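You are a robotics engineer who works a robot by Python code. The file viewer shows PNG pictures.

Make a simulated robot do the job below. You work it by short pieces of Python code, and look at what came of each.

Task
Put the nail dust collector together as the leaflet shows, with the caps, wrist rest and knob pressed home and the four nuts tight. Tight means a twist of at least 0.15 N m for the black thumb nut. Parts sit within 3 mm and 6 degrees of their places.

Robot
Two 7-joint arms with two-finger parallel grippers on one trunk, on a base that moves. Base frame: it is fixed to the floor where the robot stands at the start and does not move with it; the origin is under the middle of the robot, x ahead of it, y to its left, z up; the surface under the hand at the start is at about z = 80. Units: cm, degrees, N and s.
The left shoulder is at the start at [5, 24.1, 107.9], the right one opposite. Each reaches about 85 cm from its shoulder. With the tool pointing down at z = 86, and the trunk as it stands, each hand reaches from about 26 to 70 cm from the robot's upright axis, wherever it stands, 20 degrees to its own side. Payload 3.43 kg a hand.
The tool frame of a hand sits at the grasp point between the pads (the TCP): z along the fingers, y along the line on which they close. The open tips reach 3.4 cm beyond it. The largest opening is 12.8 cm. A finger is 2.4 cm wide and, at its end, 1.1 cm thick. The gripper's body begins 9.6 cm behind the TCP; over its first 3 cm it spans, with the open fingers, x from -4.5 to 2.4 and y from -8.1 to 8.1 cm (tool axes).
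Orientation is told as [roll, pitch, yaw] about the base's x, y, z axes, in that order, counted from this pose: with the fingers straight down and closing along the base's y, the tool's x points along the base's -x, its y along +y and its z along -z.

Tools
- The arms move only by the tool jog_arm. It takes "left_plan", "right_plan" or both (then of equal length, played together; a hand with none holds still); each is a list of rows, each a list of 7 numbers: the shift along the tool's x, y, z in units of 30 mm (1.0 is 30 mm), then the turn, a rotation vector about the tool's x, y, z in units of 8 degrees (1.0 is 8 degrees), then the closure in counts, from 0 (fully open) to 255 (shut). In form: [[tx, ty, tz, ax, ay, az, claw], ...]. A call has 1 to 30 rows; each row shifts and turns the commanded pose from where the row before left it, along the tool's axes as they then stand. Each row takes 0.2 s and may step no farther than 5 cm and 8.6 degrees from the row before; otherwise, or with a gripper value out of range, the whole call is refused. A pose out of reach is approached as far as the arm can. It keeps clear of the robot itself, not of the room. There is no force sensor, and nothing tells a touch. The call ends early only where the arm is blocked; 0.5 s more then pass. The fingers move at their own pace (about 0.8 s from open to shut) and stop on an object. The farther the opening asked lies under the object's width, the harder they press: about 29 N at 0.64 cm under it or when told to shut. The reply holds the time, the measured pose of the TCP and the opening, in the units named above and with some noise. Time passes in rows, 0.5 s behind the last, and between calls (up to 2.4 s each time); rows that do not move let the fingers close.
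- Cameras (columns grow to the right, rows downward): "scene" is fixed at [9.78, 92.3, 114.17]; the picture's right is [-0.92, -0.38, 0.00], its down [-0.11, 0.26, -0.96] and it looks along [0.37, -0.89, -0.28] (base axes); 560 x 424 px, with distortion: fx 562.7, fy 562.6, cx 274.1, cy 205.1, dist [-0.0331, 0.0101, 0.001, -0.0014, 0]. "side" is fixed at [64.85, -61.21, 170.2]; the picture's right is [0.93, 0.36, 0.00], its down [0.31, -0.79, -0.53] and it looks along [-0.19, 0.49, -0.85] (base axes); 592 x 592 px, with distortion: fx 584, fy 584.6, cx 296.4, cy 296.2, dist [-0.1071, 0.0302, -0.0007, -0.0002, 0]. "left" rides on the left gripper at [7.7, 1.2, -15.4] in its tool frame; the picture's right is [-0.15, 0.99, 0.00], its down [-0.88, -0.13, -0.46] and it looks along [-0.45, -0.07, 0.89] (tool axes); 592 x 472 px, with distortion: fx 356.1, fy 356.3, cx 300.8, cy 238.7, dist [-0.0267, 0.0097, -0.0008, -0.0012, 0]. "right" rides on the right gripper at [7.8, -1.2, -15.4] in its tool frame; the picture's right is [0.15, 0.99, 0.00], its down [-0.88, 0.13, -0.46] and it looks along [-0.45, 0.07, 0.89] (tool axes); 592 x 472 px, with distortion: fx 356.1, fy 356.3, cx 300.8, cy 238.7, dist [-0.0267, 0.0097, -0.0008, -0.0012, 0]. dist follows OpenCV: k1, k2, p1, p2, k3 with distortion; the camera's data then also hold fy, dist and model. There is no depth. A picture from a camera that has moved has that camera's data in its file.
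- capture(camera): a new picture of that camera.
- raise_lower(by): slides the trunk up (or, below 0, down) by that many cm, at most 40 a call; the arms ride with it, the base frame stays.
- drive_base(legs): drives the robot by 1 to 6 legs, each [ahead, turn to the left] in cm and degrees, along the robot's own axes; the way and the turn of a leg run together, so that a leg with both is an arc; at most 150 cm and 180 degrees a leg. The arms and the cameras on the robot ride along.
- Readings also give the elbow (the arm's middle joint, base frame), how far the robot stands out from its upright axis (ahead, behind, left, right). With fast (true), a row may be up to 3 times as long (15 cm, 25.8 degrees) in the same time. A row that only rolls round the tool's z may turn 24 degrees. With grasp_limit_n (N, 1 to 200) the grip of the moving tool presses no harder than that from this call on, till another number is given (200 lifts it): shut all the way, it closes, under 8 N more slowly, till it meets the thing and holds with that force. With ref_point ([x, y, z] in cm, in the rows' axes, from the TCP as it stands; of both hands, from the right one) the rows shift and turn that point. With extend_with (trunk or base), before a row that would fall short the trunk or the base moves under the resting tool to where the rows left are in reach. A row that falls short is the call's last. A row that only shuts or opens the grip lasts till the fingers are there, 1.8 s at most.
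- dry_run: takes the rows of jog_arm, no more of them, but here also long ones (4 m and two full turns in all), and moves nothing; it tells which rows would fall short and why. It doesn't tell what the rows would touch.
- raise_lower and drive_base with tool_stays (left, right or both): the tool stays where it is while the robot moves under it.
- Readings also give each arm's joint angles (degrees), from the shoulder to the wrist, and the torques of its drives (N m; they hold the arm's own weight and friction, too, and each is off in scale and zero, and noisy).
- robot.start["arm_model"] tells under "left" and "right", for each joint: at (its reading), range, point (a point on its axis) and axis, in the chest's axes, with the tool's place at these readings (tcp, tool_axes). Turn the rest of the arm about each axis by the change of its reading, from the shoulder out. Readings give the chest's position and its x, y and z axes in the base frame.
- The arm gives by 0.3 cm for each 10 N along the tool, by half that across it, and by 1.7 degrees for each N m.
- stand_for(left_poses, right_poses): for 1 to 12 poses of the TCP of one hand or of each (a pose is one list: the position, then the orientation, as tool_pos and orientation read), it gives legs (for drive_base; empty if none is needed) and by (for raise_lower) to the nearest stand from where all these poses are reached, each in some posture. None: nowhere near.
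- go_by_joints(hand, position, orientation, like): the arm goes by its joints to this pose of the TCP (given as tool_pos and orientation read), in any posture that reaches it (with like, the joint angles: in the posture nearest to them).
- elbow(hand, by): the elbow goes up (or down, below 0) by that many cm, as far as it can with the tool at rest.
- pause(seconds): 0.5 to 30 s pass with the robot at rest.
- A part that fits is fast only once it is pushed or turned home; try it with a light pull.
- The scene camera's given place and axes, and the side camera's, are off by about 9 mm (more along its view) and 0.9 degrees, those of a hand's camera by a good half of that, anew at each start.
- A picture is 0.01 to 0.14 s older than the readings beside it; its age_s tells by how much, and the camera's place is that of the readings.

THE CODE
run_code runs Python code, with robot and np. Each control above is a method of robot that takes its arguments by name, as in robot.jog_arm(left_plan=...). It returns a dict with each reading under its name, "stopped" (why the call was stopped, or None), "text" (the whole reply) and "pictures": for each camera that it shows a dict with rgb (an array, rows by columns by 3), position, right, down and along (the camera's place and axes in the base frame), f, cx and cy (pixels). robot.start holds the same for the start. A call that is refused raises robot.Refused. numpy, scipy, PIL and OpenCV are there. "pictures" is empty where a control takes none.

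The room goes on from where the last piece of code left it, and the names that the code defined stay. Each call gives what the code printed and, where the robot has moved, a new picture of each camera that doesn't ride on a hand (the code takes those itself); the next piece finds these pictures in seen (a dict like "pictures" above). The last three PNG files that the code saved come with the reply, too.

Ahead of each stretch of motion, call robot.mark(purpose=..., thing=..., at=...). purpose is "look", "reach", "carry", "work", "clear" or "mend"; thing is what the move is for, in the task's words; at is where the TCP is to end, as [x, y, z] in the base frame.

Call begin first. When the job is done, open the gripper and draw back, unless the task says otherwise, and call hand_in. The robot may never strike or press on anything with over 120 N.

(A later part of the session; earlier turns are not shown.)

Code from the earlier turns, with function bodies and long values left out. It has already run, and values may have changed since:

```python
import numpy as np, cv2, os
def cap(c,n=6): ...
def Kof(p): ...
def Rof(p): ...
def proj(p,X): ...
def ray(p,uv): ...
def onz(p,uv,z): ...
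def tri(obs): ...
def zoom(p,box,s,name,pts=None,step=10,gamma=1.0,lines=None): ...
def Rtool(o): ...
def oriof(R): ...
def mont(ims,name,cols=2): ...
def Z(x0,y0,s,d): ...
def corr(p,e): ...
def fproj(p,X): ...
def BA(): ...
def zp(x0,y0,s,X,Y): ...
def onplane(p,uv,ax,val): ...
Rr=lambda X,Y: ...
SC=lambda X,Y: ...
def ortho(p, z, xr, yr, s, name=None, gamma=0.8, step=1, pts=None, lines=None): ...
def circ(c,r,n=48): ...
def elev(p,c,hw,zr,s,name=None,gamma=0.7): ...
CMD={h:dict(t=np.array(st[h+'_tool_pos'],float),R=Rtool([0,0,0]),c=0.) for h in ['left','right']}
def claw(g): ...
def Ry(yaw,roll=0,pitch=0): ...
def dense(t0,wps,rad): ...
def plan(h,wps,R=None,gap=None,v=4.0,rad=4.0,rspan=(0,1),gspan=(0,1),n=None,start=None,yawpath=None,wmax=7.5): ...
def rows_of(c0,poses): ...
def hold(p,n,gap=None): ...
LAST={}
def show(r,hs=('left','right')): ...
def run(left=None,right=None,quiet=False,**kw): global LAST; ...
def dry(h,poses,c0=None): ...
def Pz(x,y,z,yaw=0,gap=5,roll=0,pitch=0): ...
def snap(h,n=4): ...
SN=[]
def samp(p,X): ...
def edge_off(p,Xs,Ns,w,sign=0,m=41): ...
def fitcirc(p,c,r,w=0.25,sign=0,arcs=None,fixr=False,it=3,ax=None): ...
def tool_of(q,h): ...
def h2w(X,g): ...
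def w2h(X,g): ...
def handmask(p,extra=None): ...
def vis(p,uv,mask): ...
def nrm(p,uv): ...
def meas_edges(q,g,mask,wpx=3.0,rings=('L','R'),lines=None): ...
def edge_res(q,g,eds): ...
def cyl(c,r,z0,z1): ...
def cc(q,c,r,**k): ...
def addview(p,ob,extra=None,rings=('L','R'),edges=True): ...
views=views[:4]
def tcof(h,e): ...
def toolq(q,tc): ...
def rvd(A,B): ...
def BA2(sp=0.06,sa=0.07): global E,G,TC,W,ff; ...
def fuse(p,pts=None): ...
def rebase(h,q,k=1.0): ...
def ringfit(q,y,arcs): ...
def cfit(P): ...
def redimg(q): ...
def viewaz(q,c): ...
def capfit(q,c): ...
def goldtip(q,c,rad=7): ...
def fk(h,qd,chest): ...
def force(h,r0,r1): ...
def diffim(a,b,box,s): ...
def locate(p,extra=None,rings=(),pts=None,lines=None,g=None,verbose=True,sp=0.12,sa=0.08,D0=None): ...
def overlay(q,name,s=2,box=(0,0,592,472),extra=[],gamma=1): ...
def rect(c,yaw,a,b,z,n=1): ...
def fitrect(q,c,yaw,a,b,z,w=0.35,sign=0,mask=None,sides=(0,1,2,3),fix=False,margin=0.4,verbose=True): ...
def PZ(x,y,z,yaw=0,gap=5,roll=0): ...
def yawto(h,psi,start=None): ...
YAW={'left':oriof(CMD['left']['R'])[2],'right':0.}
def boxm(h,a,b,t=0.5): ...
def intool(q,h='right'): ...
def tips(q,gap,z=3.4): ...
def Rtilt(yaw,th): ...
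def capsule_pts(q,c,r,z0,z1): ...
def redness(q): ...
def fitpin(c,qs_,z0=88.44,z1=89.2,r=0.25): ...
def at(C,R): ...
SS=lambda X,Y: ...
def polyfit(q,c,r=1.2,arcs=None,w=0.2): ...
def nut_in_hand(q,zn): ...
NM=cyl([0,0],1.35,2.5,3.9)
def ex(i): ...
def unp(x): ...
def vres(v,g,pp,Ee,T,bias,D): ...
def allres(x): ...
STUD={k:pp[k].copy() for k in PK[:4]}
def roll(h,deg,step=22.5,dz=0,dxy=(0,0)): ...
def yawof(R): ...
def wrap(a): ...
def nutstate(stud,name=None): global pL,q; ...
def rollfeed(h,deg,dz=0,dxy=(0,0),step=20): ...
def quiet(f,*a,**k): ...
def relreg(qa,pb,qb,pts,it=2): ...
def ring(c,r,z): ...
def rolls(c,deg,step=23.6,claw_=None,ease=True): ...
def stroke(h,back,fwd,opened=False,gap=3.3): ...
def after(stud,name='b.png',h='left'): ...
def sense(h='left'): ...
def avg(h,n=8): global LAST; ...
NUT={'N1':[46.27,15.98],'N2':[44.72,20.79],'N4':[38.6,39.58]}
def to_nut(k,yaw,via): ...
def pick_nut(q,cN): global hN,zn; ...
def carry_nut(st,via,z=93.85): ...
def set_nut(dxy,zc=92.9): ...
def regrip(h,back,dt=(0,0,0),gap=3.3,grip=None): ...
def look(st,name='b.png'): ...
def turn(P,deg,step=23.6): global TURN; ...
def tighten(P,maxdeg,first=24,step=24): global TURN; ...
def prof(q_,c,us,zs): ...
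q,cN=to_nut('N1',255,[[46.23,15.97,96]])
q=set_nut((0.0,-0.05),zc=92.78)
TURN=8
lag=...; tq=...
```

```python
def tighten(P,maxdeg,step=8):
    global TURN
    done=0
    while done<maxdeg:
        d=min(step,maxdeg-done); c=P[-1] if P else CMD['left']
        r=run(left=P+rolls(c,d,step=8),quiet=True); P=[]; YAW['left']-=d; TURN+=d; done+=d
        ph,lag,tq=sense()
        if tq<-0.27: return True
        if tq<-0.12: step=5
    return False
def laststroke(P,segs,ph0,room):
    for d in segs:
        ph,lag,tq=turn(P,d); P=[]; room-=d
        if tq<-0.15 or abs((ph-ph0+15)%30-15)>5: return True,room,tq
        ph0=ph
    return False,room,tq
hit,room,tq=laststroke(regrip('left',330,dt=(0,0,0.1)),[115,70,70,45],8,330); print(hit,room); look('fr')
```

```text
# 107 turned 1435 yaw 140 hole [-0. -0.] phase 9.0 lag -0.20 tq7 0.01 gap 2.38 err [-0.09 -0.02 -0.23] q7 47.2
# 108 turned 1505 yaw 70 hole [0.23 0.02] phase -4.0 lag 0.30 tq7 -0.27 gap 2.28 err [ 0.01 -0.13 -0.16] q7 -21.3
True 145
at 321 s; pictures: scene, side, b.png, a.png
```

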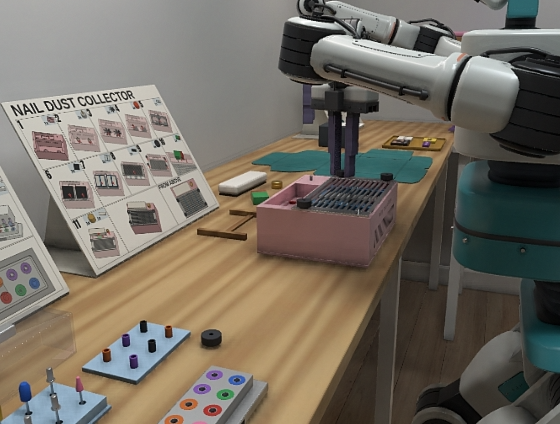

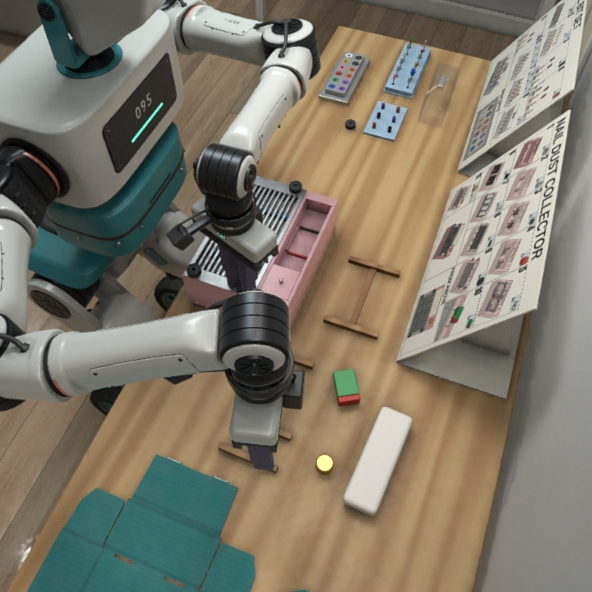

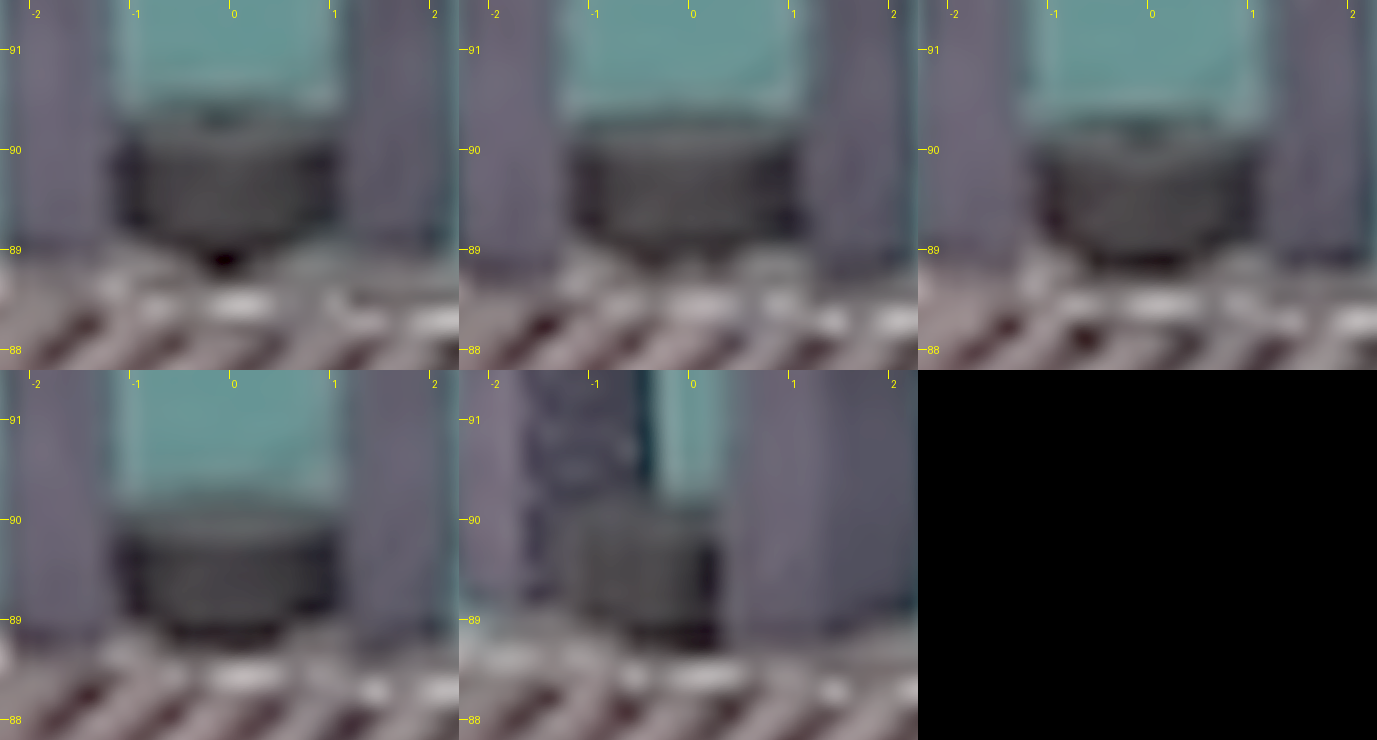

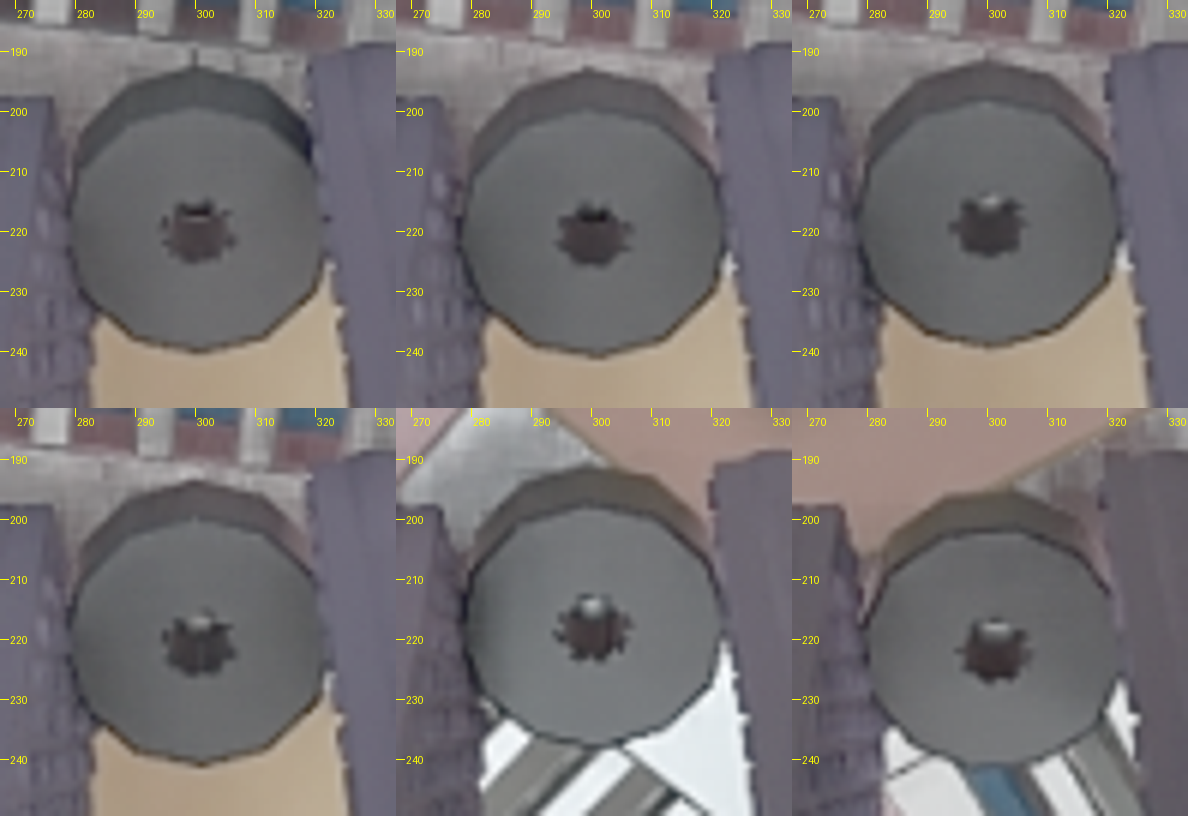

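```python
c=dict(CMD['left']); c['c']=255.0
print(tighten([c],40,step=7))
q=locate(SN[-1],extra=NM); overlay(q,'n1.png',s=1.5)
```

```text
# 109 turned 1512 yaw 63 hole [0.23 0.02] phase -3.0 lag 0.90 tq7 -0.42 gap 2.28 err [ 0.01 -0.12 -0.16] q7 -27.9
True
locate n 9 med 0.06 D [-0.1   0.01 -0.08  0.04 -0.   -0.01] tool [ 36.94 -14.51  92.64] [ 0.19  0.35 63.9 ] t-cmd [-0.05 -0.06 -0.24] t-read [-0.06  0.06 -0.08]
at 322 s; pictures: scene, side, n1.png
```

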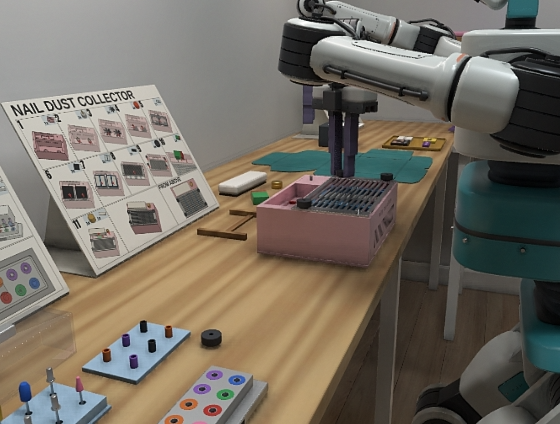

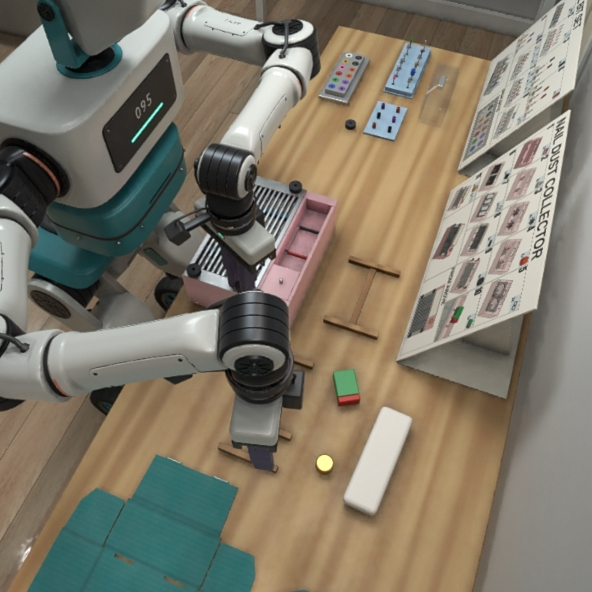

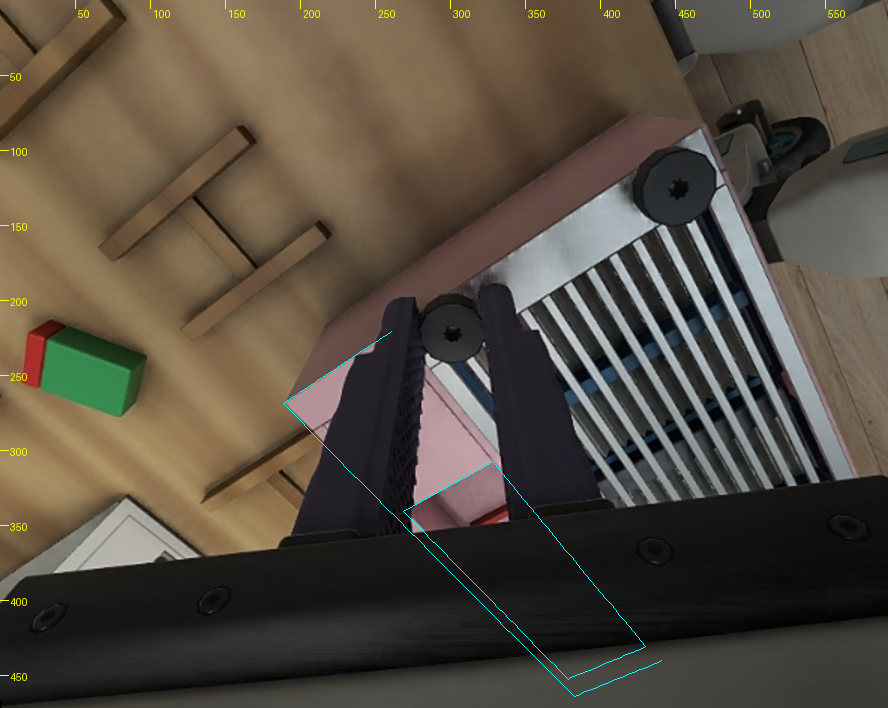

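```python
Sd=cap('side',10); qd=dict(views[3]['q']); qd['rgb']=Sd['rgb']
Sc=cap('scene',10); qc=dict(views[0]['q']); qc['rgb']=Sc['rgb']
def fing(c,yaw,g,t=1.1,w=1.2):
    R=Ry(yaw); return [np.array([np.array([c[0],c[1],0])+R@np.array([x,s*y,0]) for x,y in((-w,g/2),(w,g/2),(w,g/2+t),(-w,g/2+t),(-w,g/2))]) for s in(-1,1)]
mont([ortho(x,80.2,(28,54),(30,52),30,None,step=2,lines=fing(NUT['N4'],261,3.8)) for x in (qd,qc)],'a.png')
```

```text
at 322 s; pictures: a.png
```

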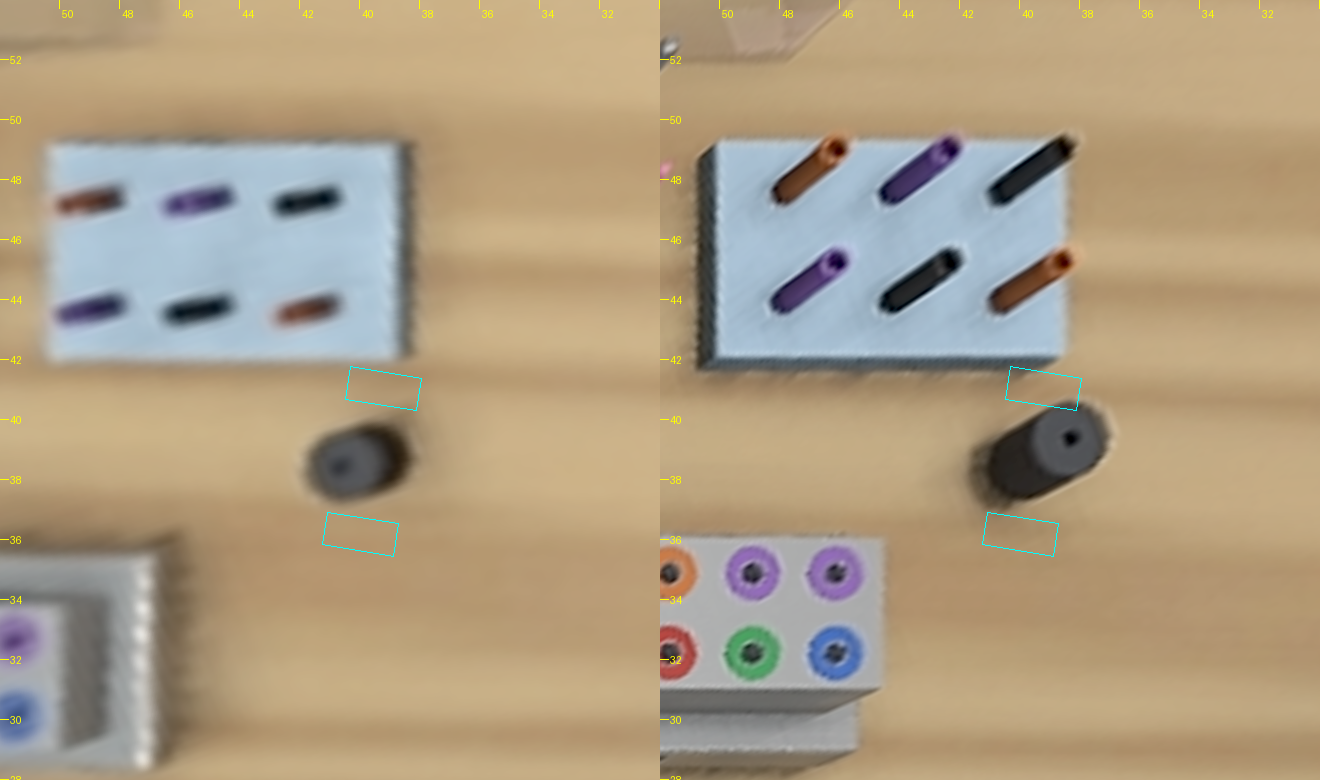

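```python
NUT['N4']=[38.55,39.55]
q,cN=to_nut('N4',201,[[38.55,39.55,96]])
```

```text
28 max step 3.1278926977058 8.214285714285737
left pos [38.42 39.45 85.01] err [-0.13 -0.1  -0.19] ori [0.3, 0.0, -158.9] gap 3.86 q [94.0, 80.2, -93.1, 113.3, -88.9, 90.4, 54.1] tq [8.7, 0.14, 7.6, 0.09, 0.07, -0.03, -0.08]
clock 328.7 stopped None chest [0.03, -0.01, 107.9] base [-0.22, -0.08, 0.3]
snap 110 left cam in read frame [  7.76   1.13 -15.29] in cmd frame [  7.61   1.09 -15.11]
fuse tool [38.41 39.46 85.  ] [   0.23    0.01 -158.97] t-cmd [-0.14 -0.09 -0.2 ]
nut [38.4  39.56 81.06] 0.29394064085784405 0.011000107213231141 phase 21.0 rel tool [-0.02  0.1 ]
at 329 s; pictures: scene, side, a.png
```

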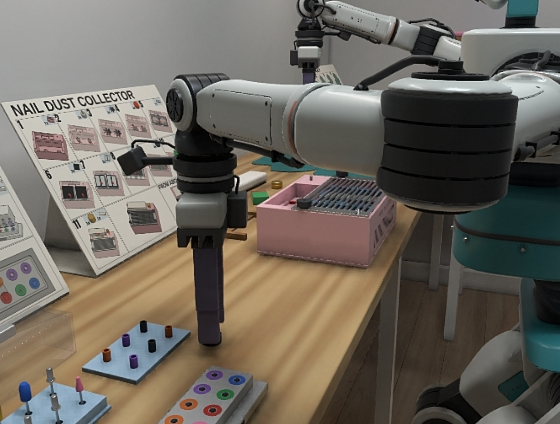

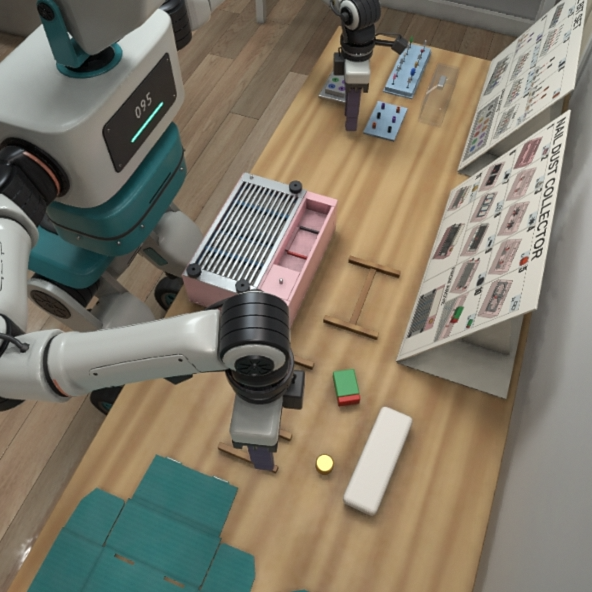

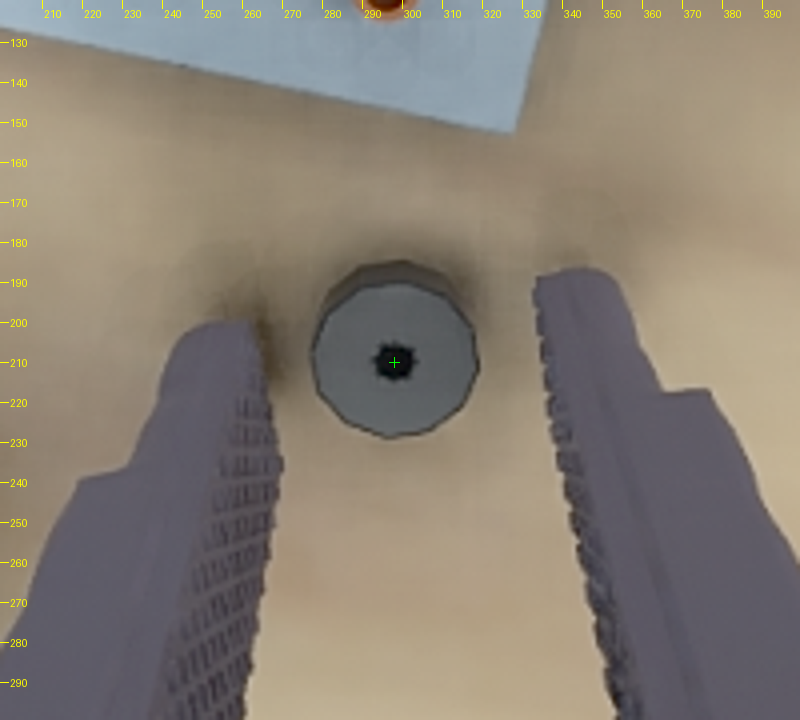

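```python
q=pick_nut(q,cN)
if 2.15<LAST['left_finger_gap']<2.55:
    q,cn=carry_nut('nl',[])
    print('nut fl seen at',fitcirc(q,[*STUD['fl'],90.0],0.28,sign=1,w=0.3)[:2], fitcirc(q,[*STUD['fl'],90.0],1.215,w=0.2)[:3])
    ortho(q,88.74,(24.5,41.5),(2,12),70,'a.png')
```

```text
left pos [38.47 39.63 83.6 ] err [-0.07 -0.01 -0.16] ori [0.2, 0.0, -158.9] gap 2.35 q [93.2, 80.2, -95.3, 113.2, -90.2, 87.7, 53.9] tq [9.32, -0.19, 7.79, 0.03, 0.04, 0.01, 0.01]
clock 330.7 stopped None chest [-0.04, 0.06, 108.14] base [-0.22, -0.08, 0.3]
snap 111 left cam in read frame [  7.76   1.16 -15.36] in cmd frame [  7.7    1.08 -15.2 ]
fuse tool [38.47 39.62 83.63] [   0.19   -0.   -158.95] t-cmd [-0.06 -0.02 -0.13]
zn 2.5709329002052783 hN [-0.01  0.    2.57]
[[38.5, 39.6, 84.2], [38.5, 39.6, 85.4], [38.5, 39.6, 87.5], [38.5, 39.6, 90.3], [38.5, 39.4, 93.8], [37.7, 37.2, 96.0], [36.5, 33.9, 96.2], [35.4, 30.6, 96.2], [34.2, 27.3, 96.2], [33.1, 24.0, 96.2], [31.9, 20.7, 96.2], [30.8, 17.4, 96.2], [29.6, 14.2, 96.2], [28.7, 11.4, 96.2], [28.1, 9.7, 95.4], [28.0, 9.4, 94.3], [28.0, 9.4, 93.9]]
left pos [28.    9.38 93.65] err [ 0.04 -0.02 -0.2 ] ori [0.2, -0.1, -158.9] gap 2.35 q [110.9, 33.1, -88.9, 131.3, -68.5, 87.7, 118.9] tq [11.54, -0.47, 6.51, -1.43, -0.02, 0.01, 0.05]
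clock 334.4 stopped None chest [0.15, 0.09, 107.93] base [-0.22, -0.08, 0.3]
snap 112 left cam in read frame [  7.59   1.16 -15.43] in cmd frame [  7.64   1.13 -15.22]
locate n 20 med 0.3 D [-0.01 -0.14 -0.    0.04 -0.03  0.04] tool [27.97  9.35 93.71] [   0.19   -0.03 -158.99] t-cmd [ 0.01 -0.05 -0.14] t-read [-0.03 -0.03  0.06]
in hand [-0.01 -0.    2.57] nut top [27.96  9.34 91.14] offset [0.07 0.06]
nut fl seen at (array([37.05,  9.36, 90.  ]), np.float64(0.31433887795701965)) (array([37.04,  9.36, 90.  ]), np.float64(1.2307809559844405), 0.014706935888729785)
at 334 s; pictures: scene, side, n1.png, a.png
```

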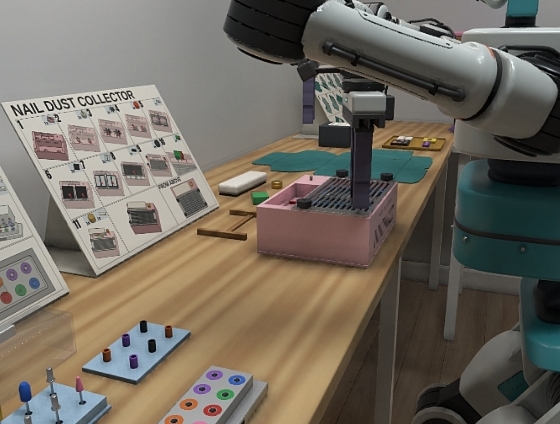

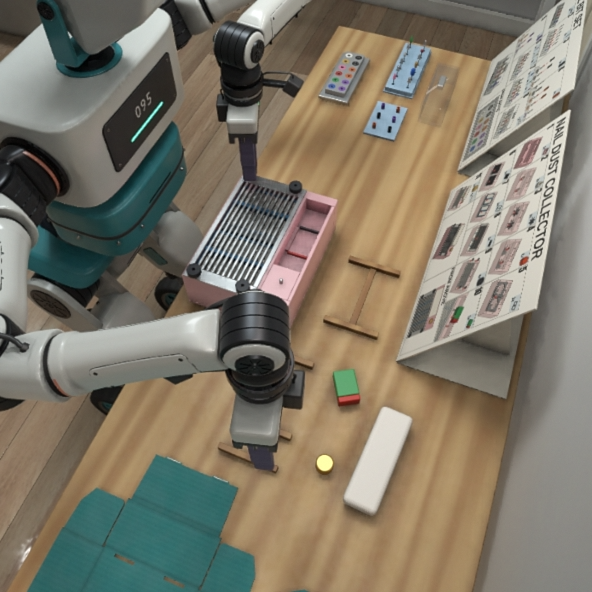

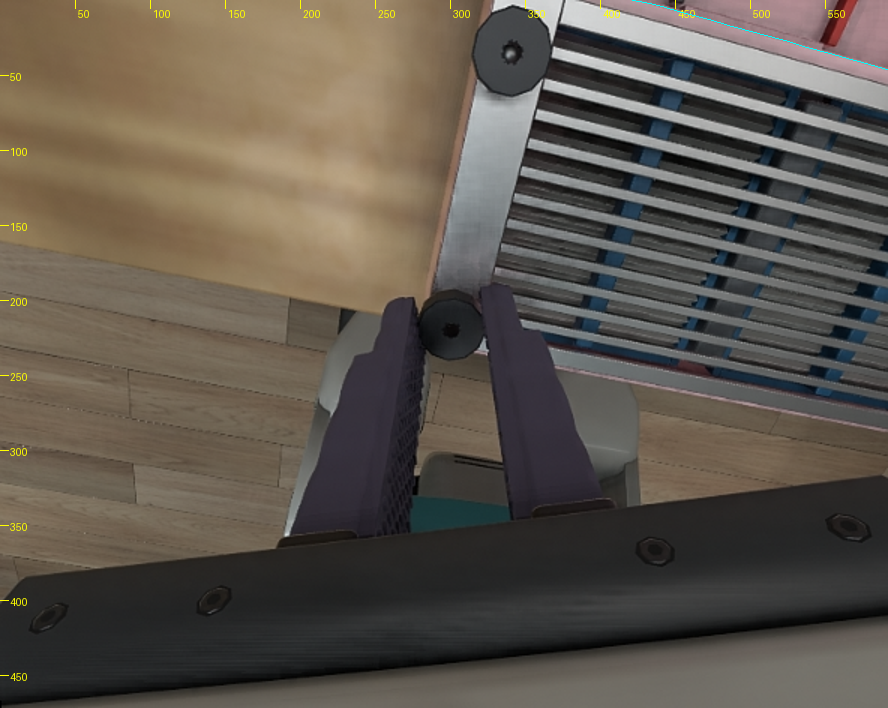

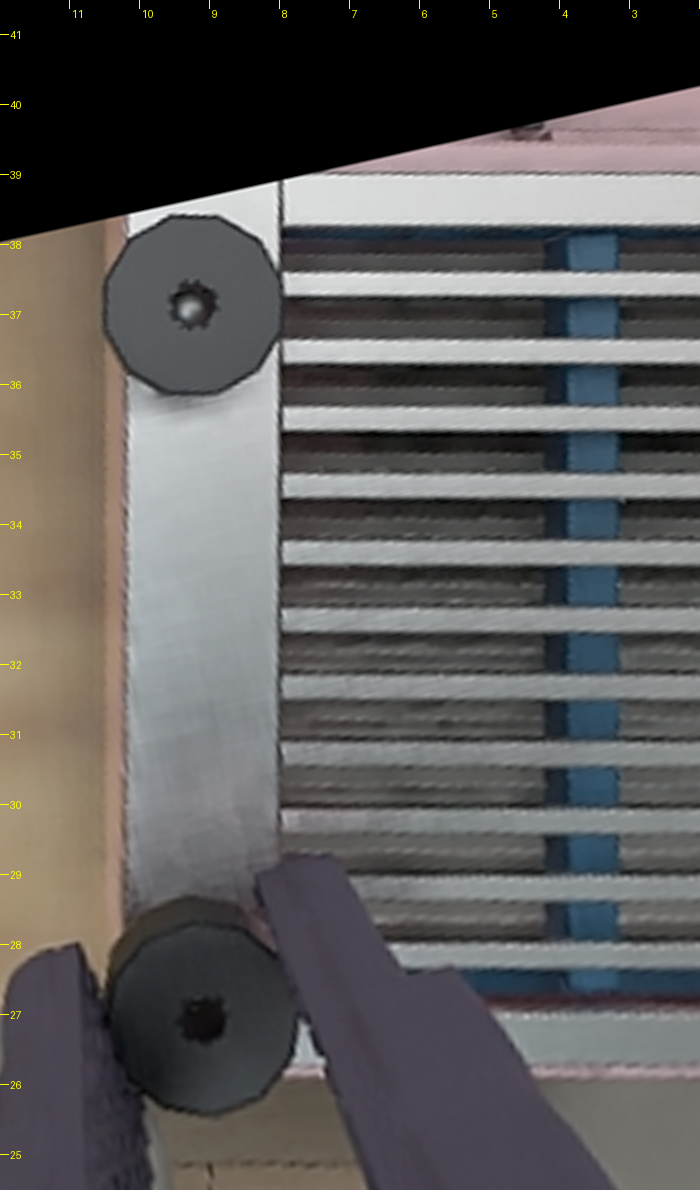

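```python
q=set_nut((0.07,0.02),zc=92.85)
zoom(q,(200,120,400,300),4,'a.png',gamma=0.6)
print(LAST.get("left joints allow a turn about the tool's z of"))
```

```text
left pos [28.04  9.43 92.84] err [ 0.01  0.01 -0.01] ori [0.3, 0.0, -158.9] gap 2.31 q [110.0, 33.2, -89.8, 131.8, -70.1, 87.1, 119.1] tq [9.25, -0.55, 4.66, -1.26, -0.26, -0.16, 0.01]
clock 335.4 stopped None chest [0.12, 0.09, 107.95] base [-0.22, -0.08, 0.3]
force [-1.03  0.89  8.65]
snap 113 left cam in read frame [  7.64   1.3  -15.38] in cmd frame [  7.66   1.21 -15.38]
locate n 18 med 0.2 D [-0.07 -0.07  0.    0.03 -0.07 -0.01] tool [28.03  9.34 92.88] [   0.23    0.05 -158.96] t-cmd [ 0.   -0.08  0.03] t-read [-0.01 -0.09  0.04]
far edge fit [ 0.01  0.01 -2.57] nut top z 90.30712273966657
[290.0, -110.0]
at 335 s; pictures: scene, side, a.png
```

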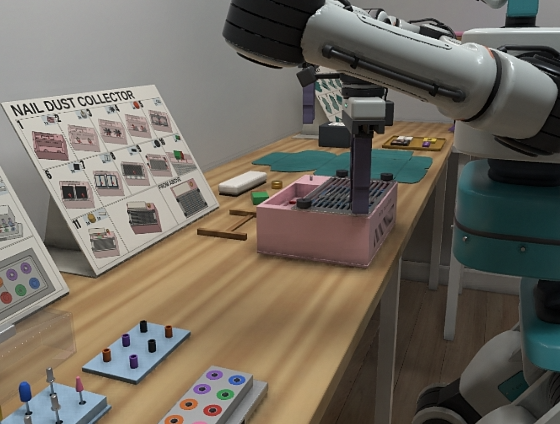

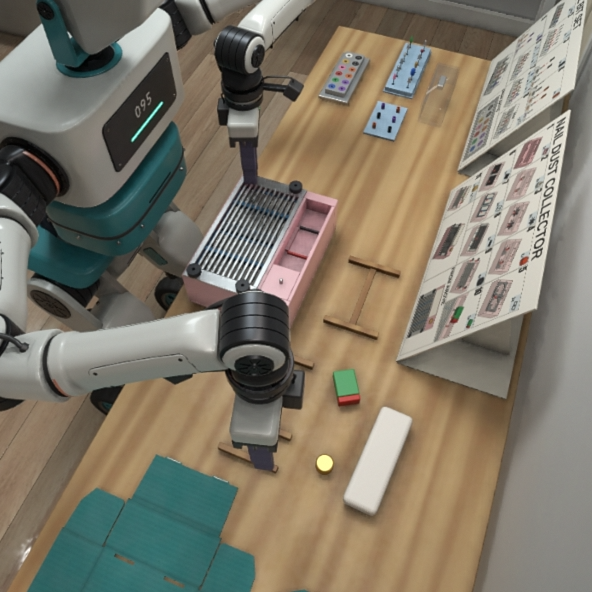

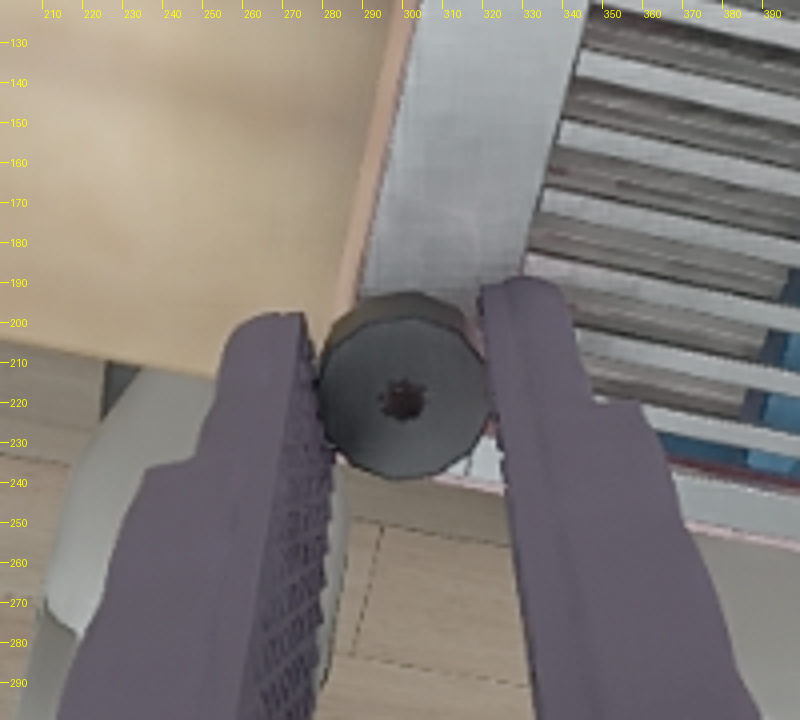

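```python
SQ=[]; TURN=8; YAW['left']-=8
robot.mark(purpose='work',thing='fourth thumb nut',at=[*STUD['nl'],92.6])
ph,lag,tq=turn(rollfeed('left',8,dz=-0.05),277); look('nl')
for k in range(3):
    if tq<-0.17 or lag>0.7: break
    ph,lag,tq=turn(regrip('left',330,dt=(0,0,0.05) if k==0 else (0,0,0)),330); look('nl')
print(LAST["left joints allow a turn about the tool's z of"])
```

```text
# 114 turned 285 yaw -84 hole [ 0.15 -0.  ] phase -6.0 lag 0.10 tq7 -0.08 gap 2.26 err [0.01 0.03 0.  ] q7 -161.1
# 115 turned 615 yaw -84 hole [ 0.25 -0.01] phase 6.0 lag -0.00 tq7 0.01 gap 2.27 err [-0.03  0.16 -0.13] q7 -161.1
# 116 turned 945 yaw -84 hole [-0.05 -0.03] phase 0.0 lag 0.20 tq7 -0.08 gap 2.38 err [-0.07  0.17 -0.27] q7 -160.9
# 117 turned 1275 yaw -84 hole [0.14 0.  ] phase 6.0 lag 0.20 tq7 0.0 gap 2.36 err [-0.06 -0.08 -0.33] q7 -160.9
[10.0, -360.0]
at 363 s; pictures: scene, side, b.png, a.png
```

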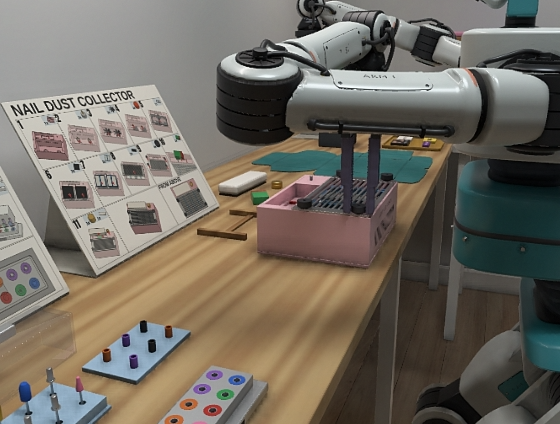

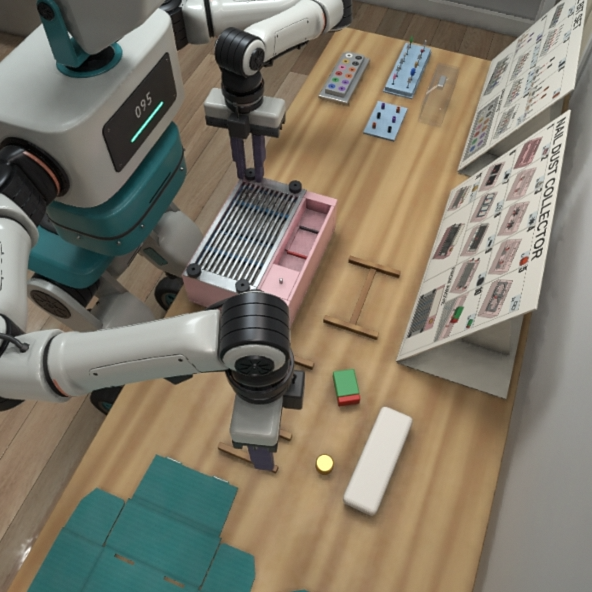

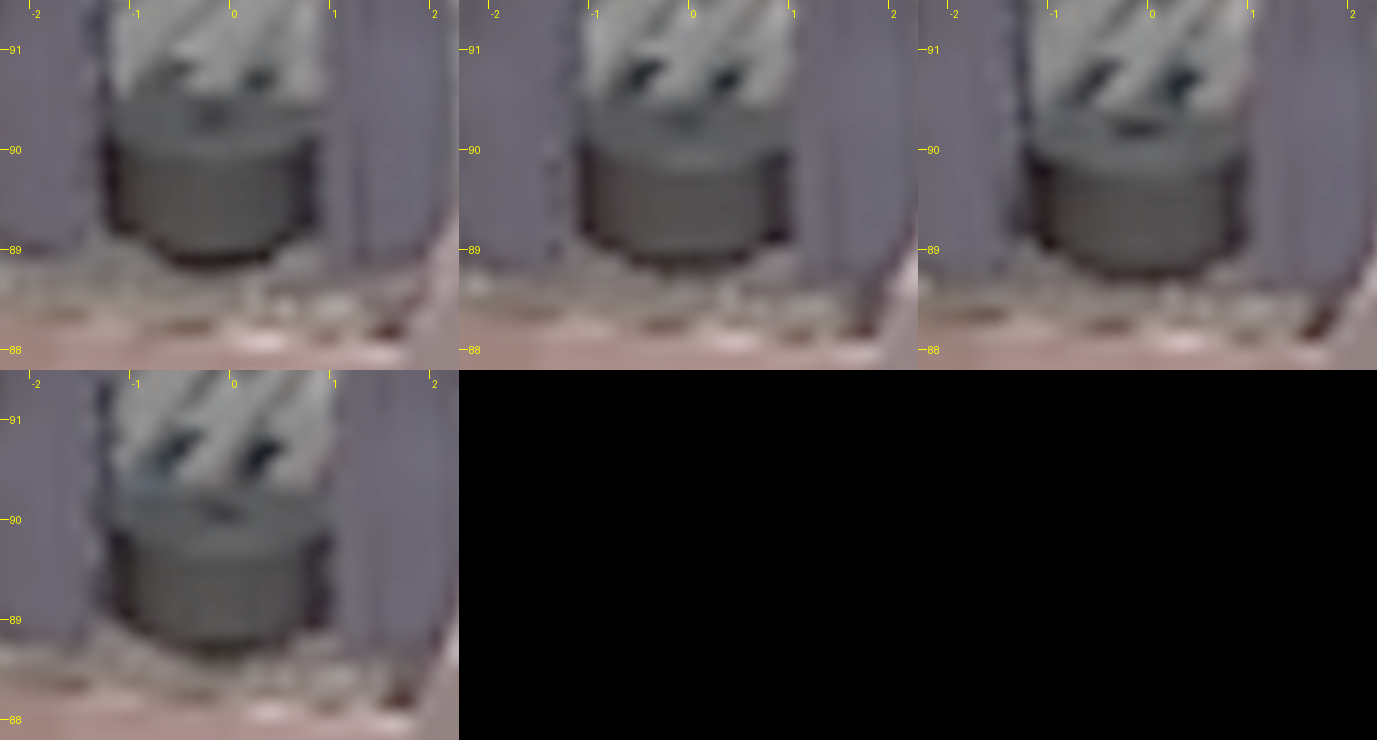

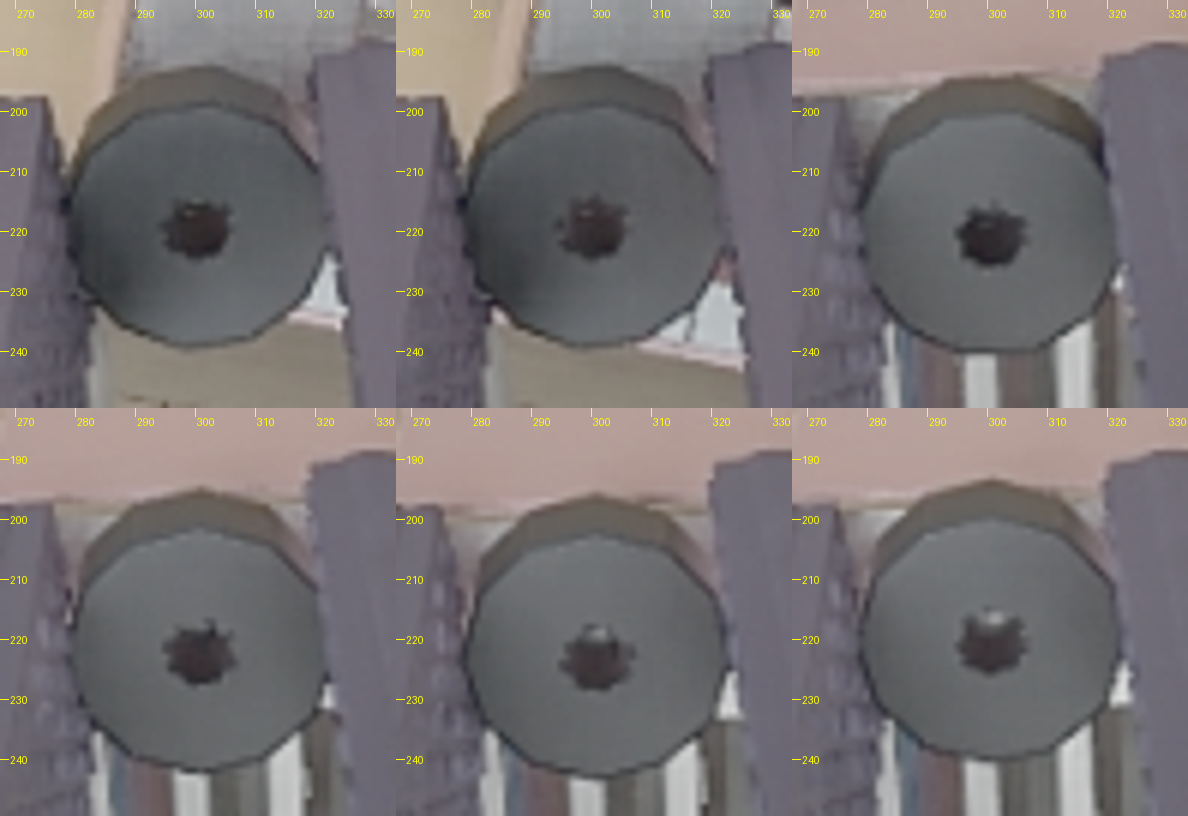

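```python
P=regrip('left',330,dt=(0,0.02,0.06)); room=330; ph0=None; hit=False
for d in [170,40,40,40]:
    ph,lag,tq=turn(P,d); P=[]; room-=d
    if tq<-0.15 or (ph0 is not None and abs((ph-ph0+15)%30-15)>5): hit=True; break
    ph0=ph
print(hit,room)
if hit:
    c=dict(CMD['left']); c['c']=255.0
    print(tighten([c],min(room,40),step=7))
look('nl')
```

```text
# 118 turned 1445 yaw 76 hole [0.03 0.02] phase 7.0 lag 0.30 tq7 0.02 gap 2.25 err [-0.    0.09 -0.2 ] q7 -4.3
# 119 turned 1485 yaw 36 hole [0.02 0.01] phase 9.0 lag 0.40 tq7 -0.12 gap 2.23 err [ 0.05  0.11 -0.21] q7 -43.0
# 120 turned 1525 yaw -4 hole [0.12 0.02] phase -12.0 lag -0.10 tq7 -0.01 gap 2.3 err [-0.11 -0.04 -0.03] q7 -82.7
True 80
# 121 turned 1532 yaw -11 hole [0.06 0.01] phase -6.0 lag 0.70 tq7 -0.31 gap 2.23 err [-0.13 -0.03 -0.16] q7 -88.9
True
at 373 s; pictures: scene, side, b.png, a.png
```

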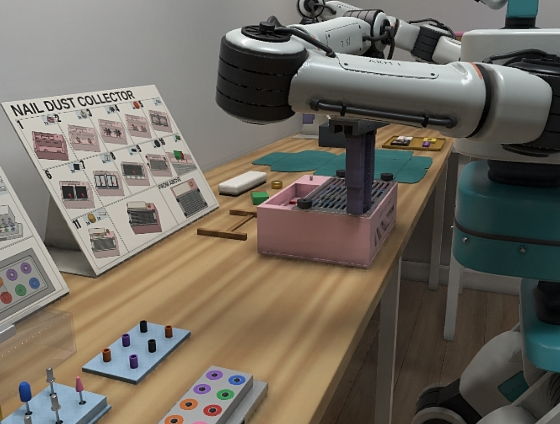

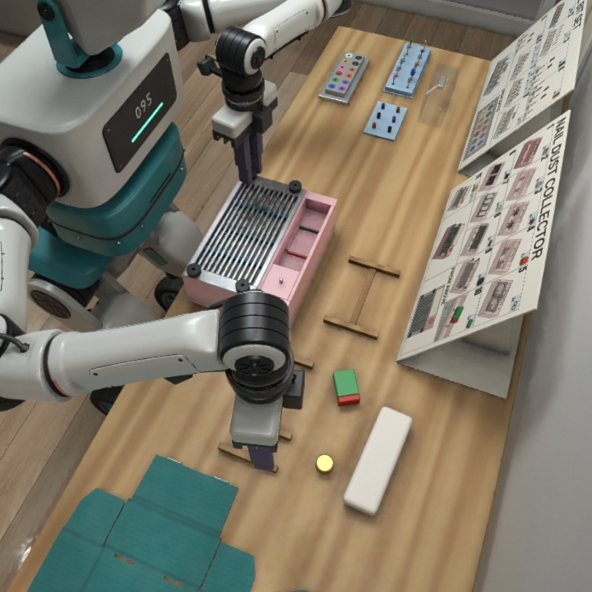

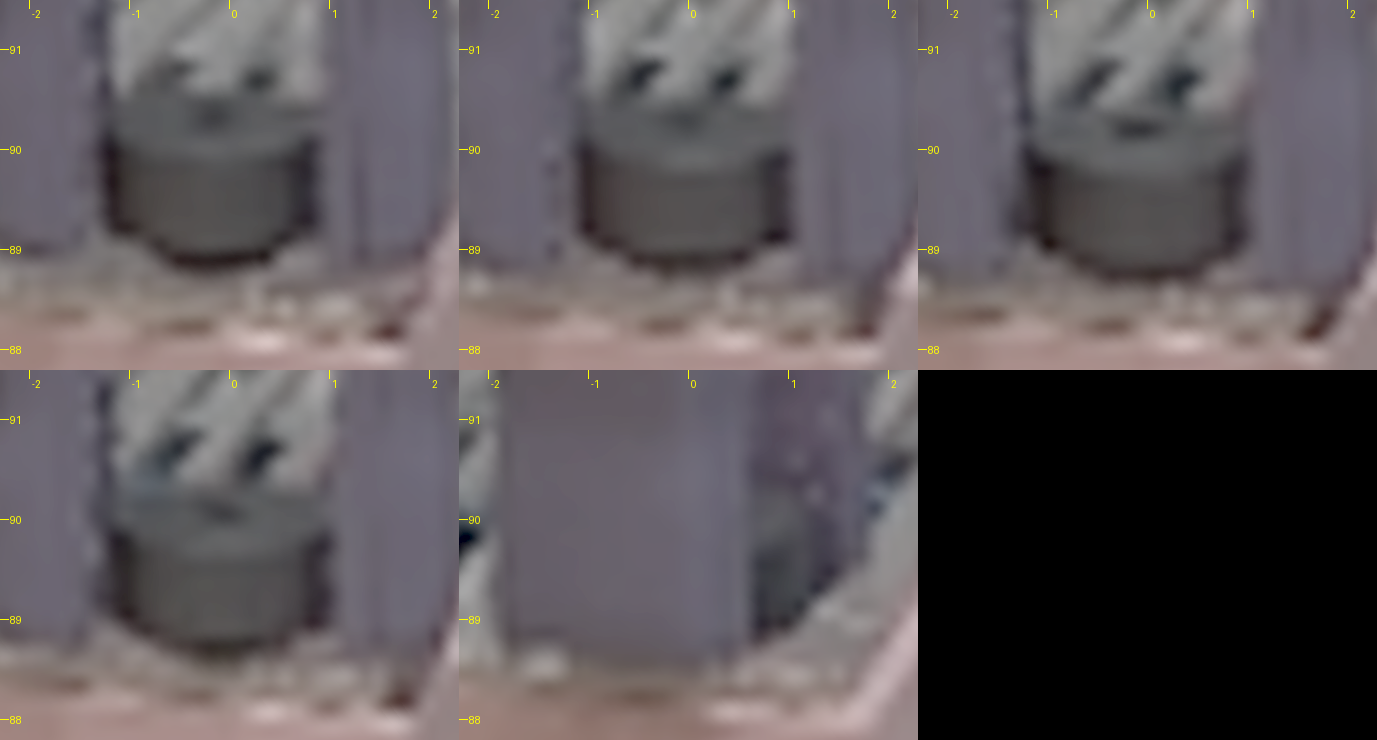

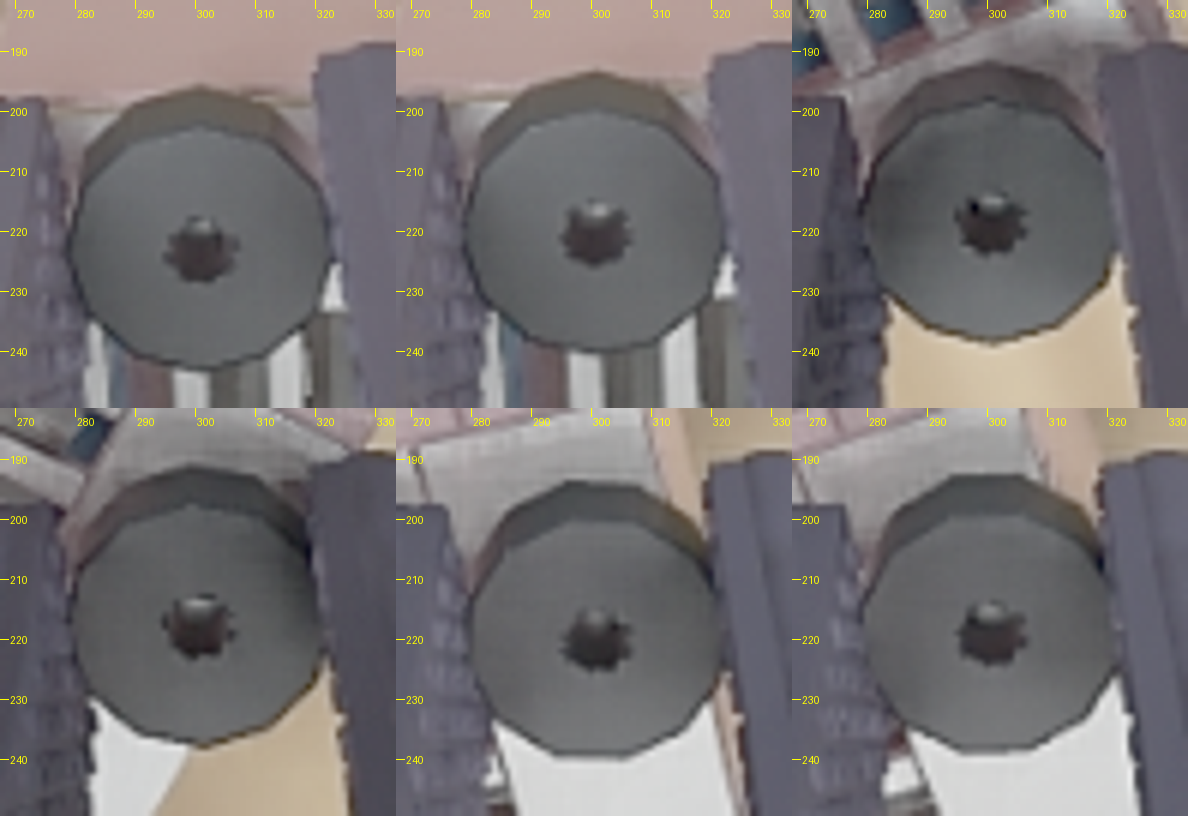

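```python
print(tighten([],5,step=5))
print(CMD['right']['t'],oriof(CMD['right']['R']),LAST['right_joint angles'])
BAT=np.array([58.0,-21.24])
for y0,y1 in ((30.5,0),(-149.5,-180)):
    ps=[dict(t=np.array([55,-30,98.]),R=Ry((15+y0)/2),c=0),dict(t=np.array([*BAT,92]),R=Ry(y0),c=0),dict(t=np.array([*BAT,84.3]),R=Ry(y0),c=0),dict(t=np.array([*BAT,95]),R=Ry(y0),c=0),dict(t=np.array([42,0.55,95]),R=Ry(y1),c=0),dict(t=np.array([42,0.55,90]),R=Ry(y1),c=0)]
    print('right',y0,dry('right',ps))
for y0,y1 in ((30.5,0),(210.5,180)):
    ps=[dict(t=np.array([40,0,98.]),R=Ry((-16+y0)/2),c=0),dict(t=np.array([*BAT,92]),R=Ry(y0),c=0),dict(t=np.array([*BAT,84.3]),R=Ry(y0),c=0),dict(t=np.array([*BAT,95]),R=Ry(y0),c=0),dict(t=np.array([42,0.55,95]),R=Ry(y1),c=0),dict(t=np.array([42,0.55,90]),R=Ry(y1),c=0)]
    print('left',y0,dry('left',ps))
```

```text
# 122 turned 1537 yaw -16 hole [0.05 0.02] phase -5.0 lag 0.90 tq7 -0.46 gap 2.24 err [-0.14 -0.03 -0.16] q7 -93.4
True
[ 52. -38. 100.] [ 0.  0. 15.] [108.9, 51.8, -90.5, 73.4, -82.8, 106.9, -172.6]
right 30.5 right hand would fall short: row 2, 3, 4 (row 2: joint 7 at its end (1 is at the shoulder); short by 4.2 cm and 4.0 degrees; another posture of the arm reaches the last pose; with extend_with the robot looks for a place from which the rows are in reach)
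right -149.5 every row is in reach
left 30.5 left hand would fall short: row 2, 3, 4, 5 (row 2: the arm would meet the robot's body; short by 12.7 cm and 11.0 degrees; another posture of the arm reaches the last pose; with extend_with the robot looks for a place from which the rows are in reach)
left 210.5 left hand would fall short: row 2, 3, 4, 5 (row 2: the arm would meet the robot's body; short by 12.9 cm and 52.0 degrees; another posture of the arm reaches the last pose; with extend_with the robot looks for a place from which the rows are in reach)
at 373 s; pictures: scene, side
```

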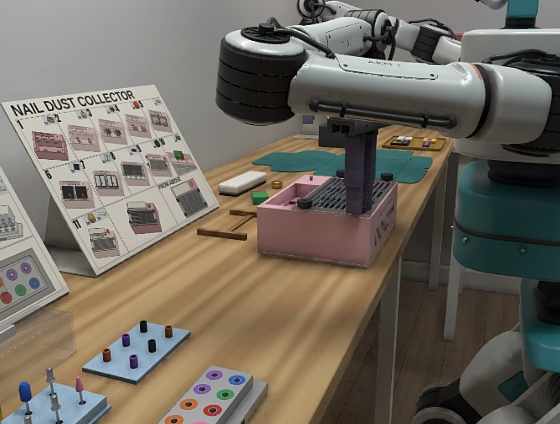

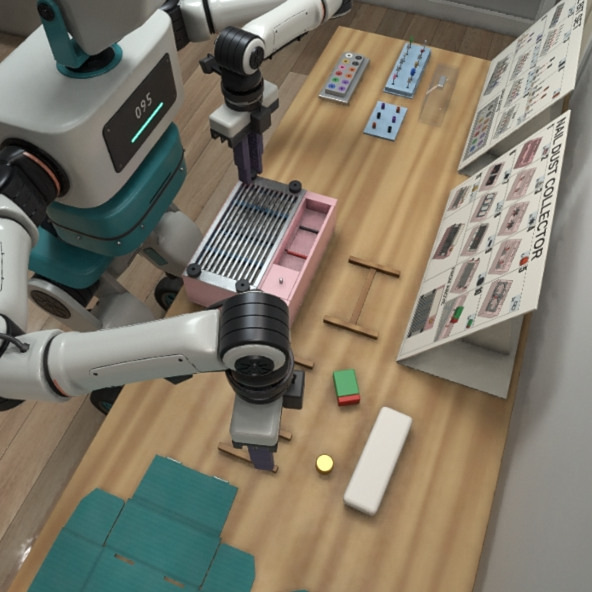

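```python
QL={i:quiet(locate,SN[i],extra=NM) for i in (69,70,72,74,75,85,87,101,102,103,106,107,108,109,112,118,119,120)}
mont([ortho(QL[i],86.15,(38.5,46),(-4.5,5.5),62,None,gamma=0.7) for i in (70,75,72,87)],'a.png',cols=2)
mont([ortho(QL[i],81.62,(53,63),(-26.5,-16),58,None,gamma=0.7) for i in (101,103,107,109)],'b.png',cols=2)
```

```text
at 373 s; pictures: a.png, b.png
```

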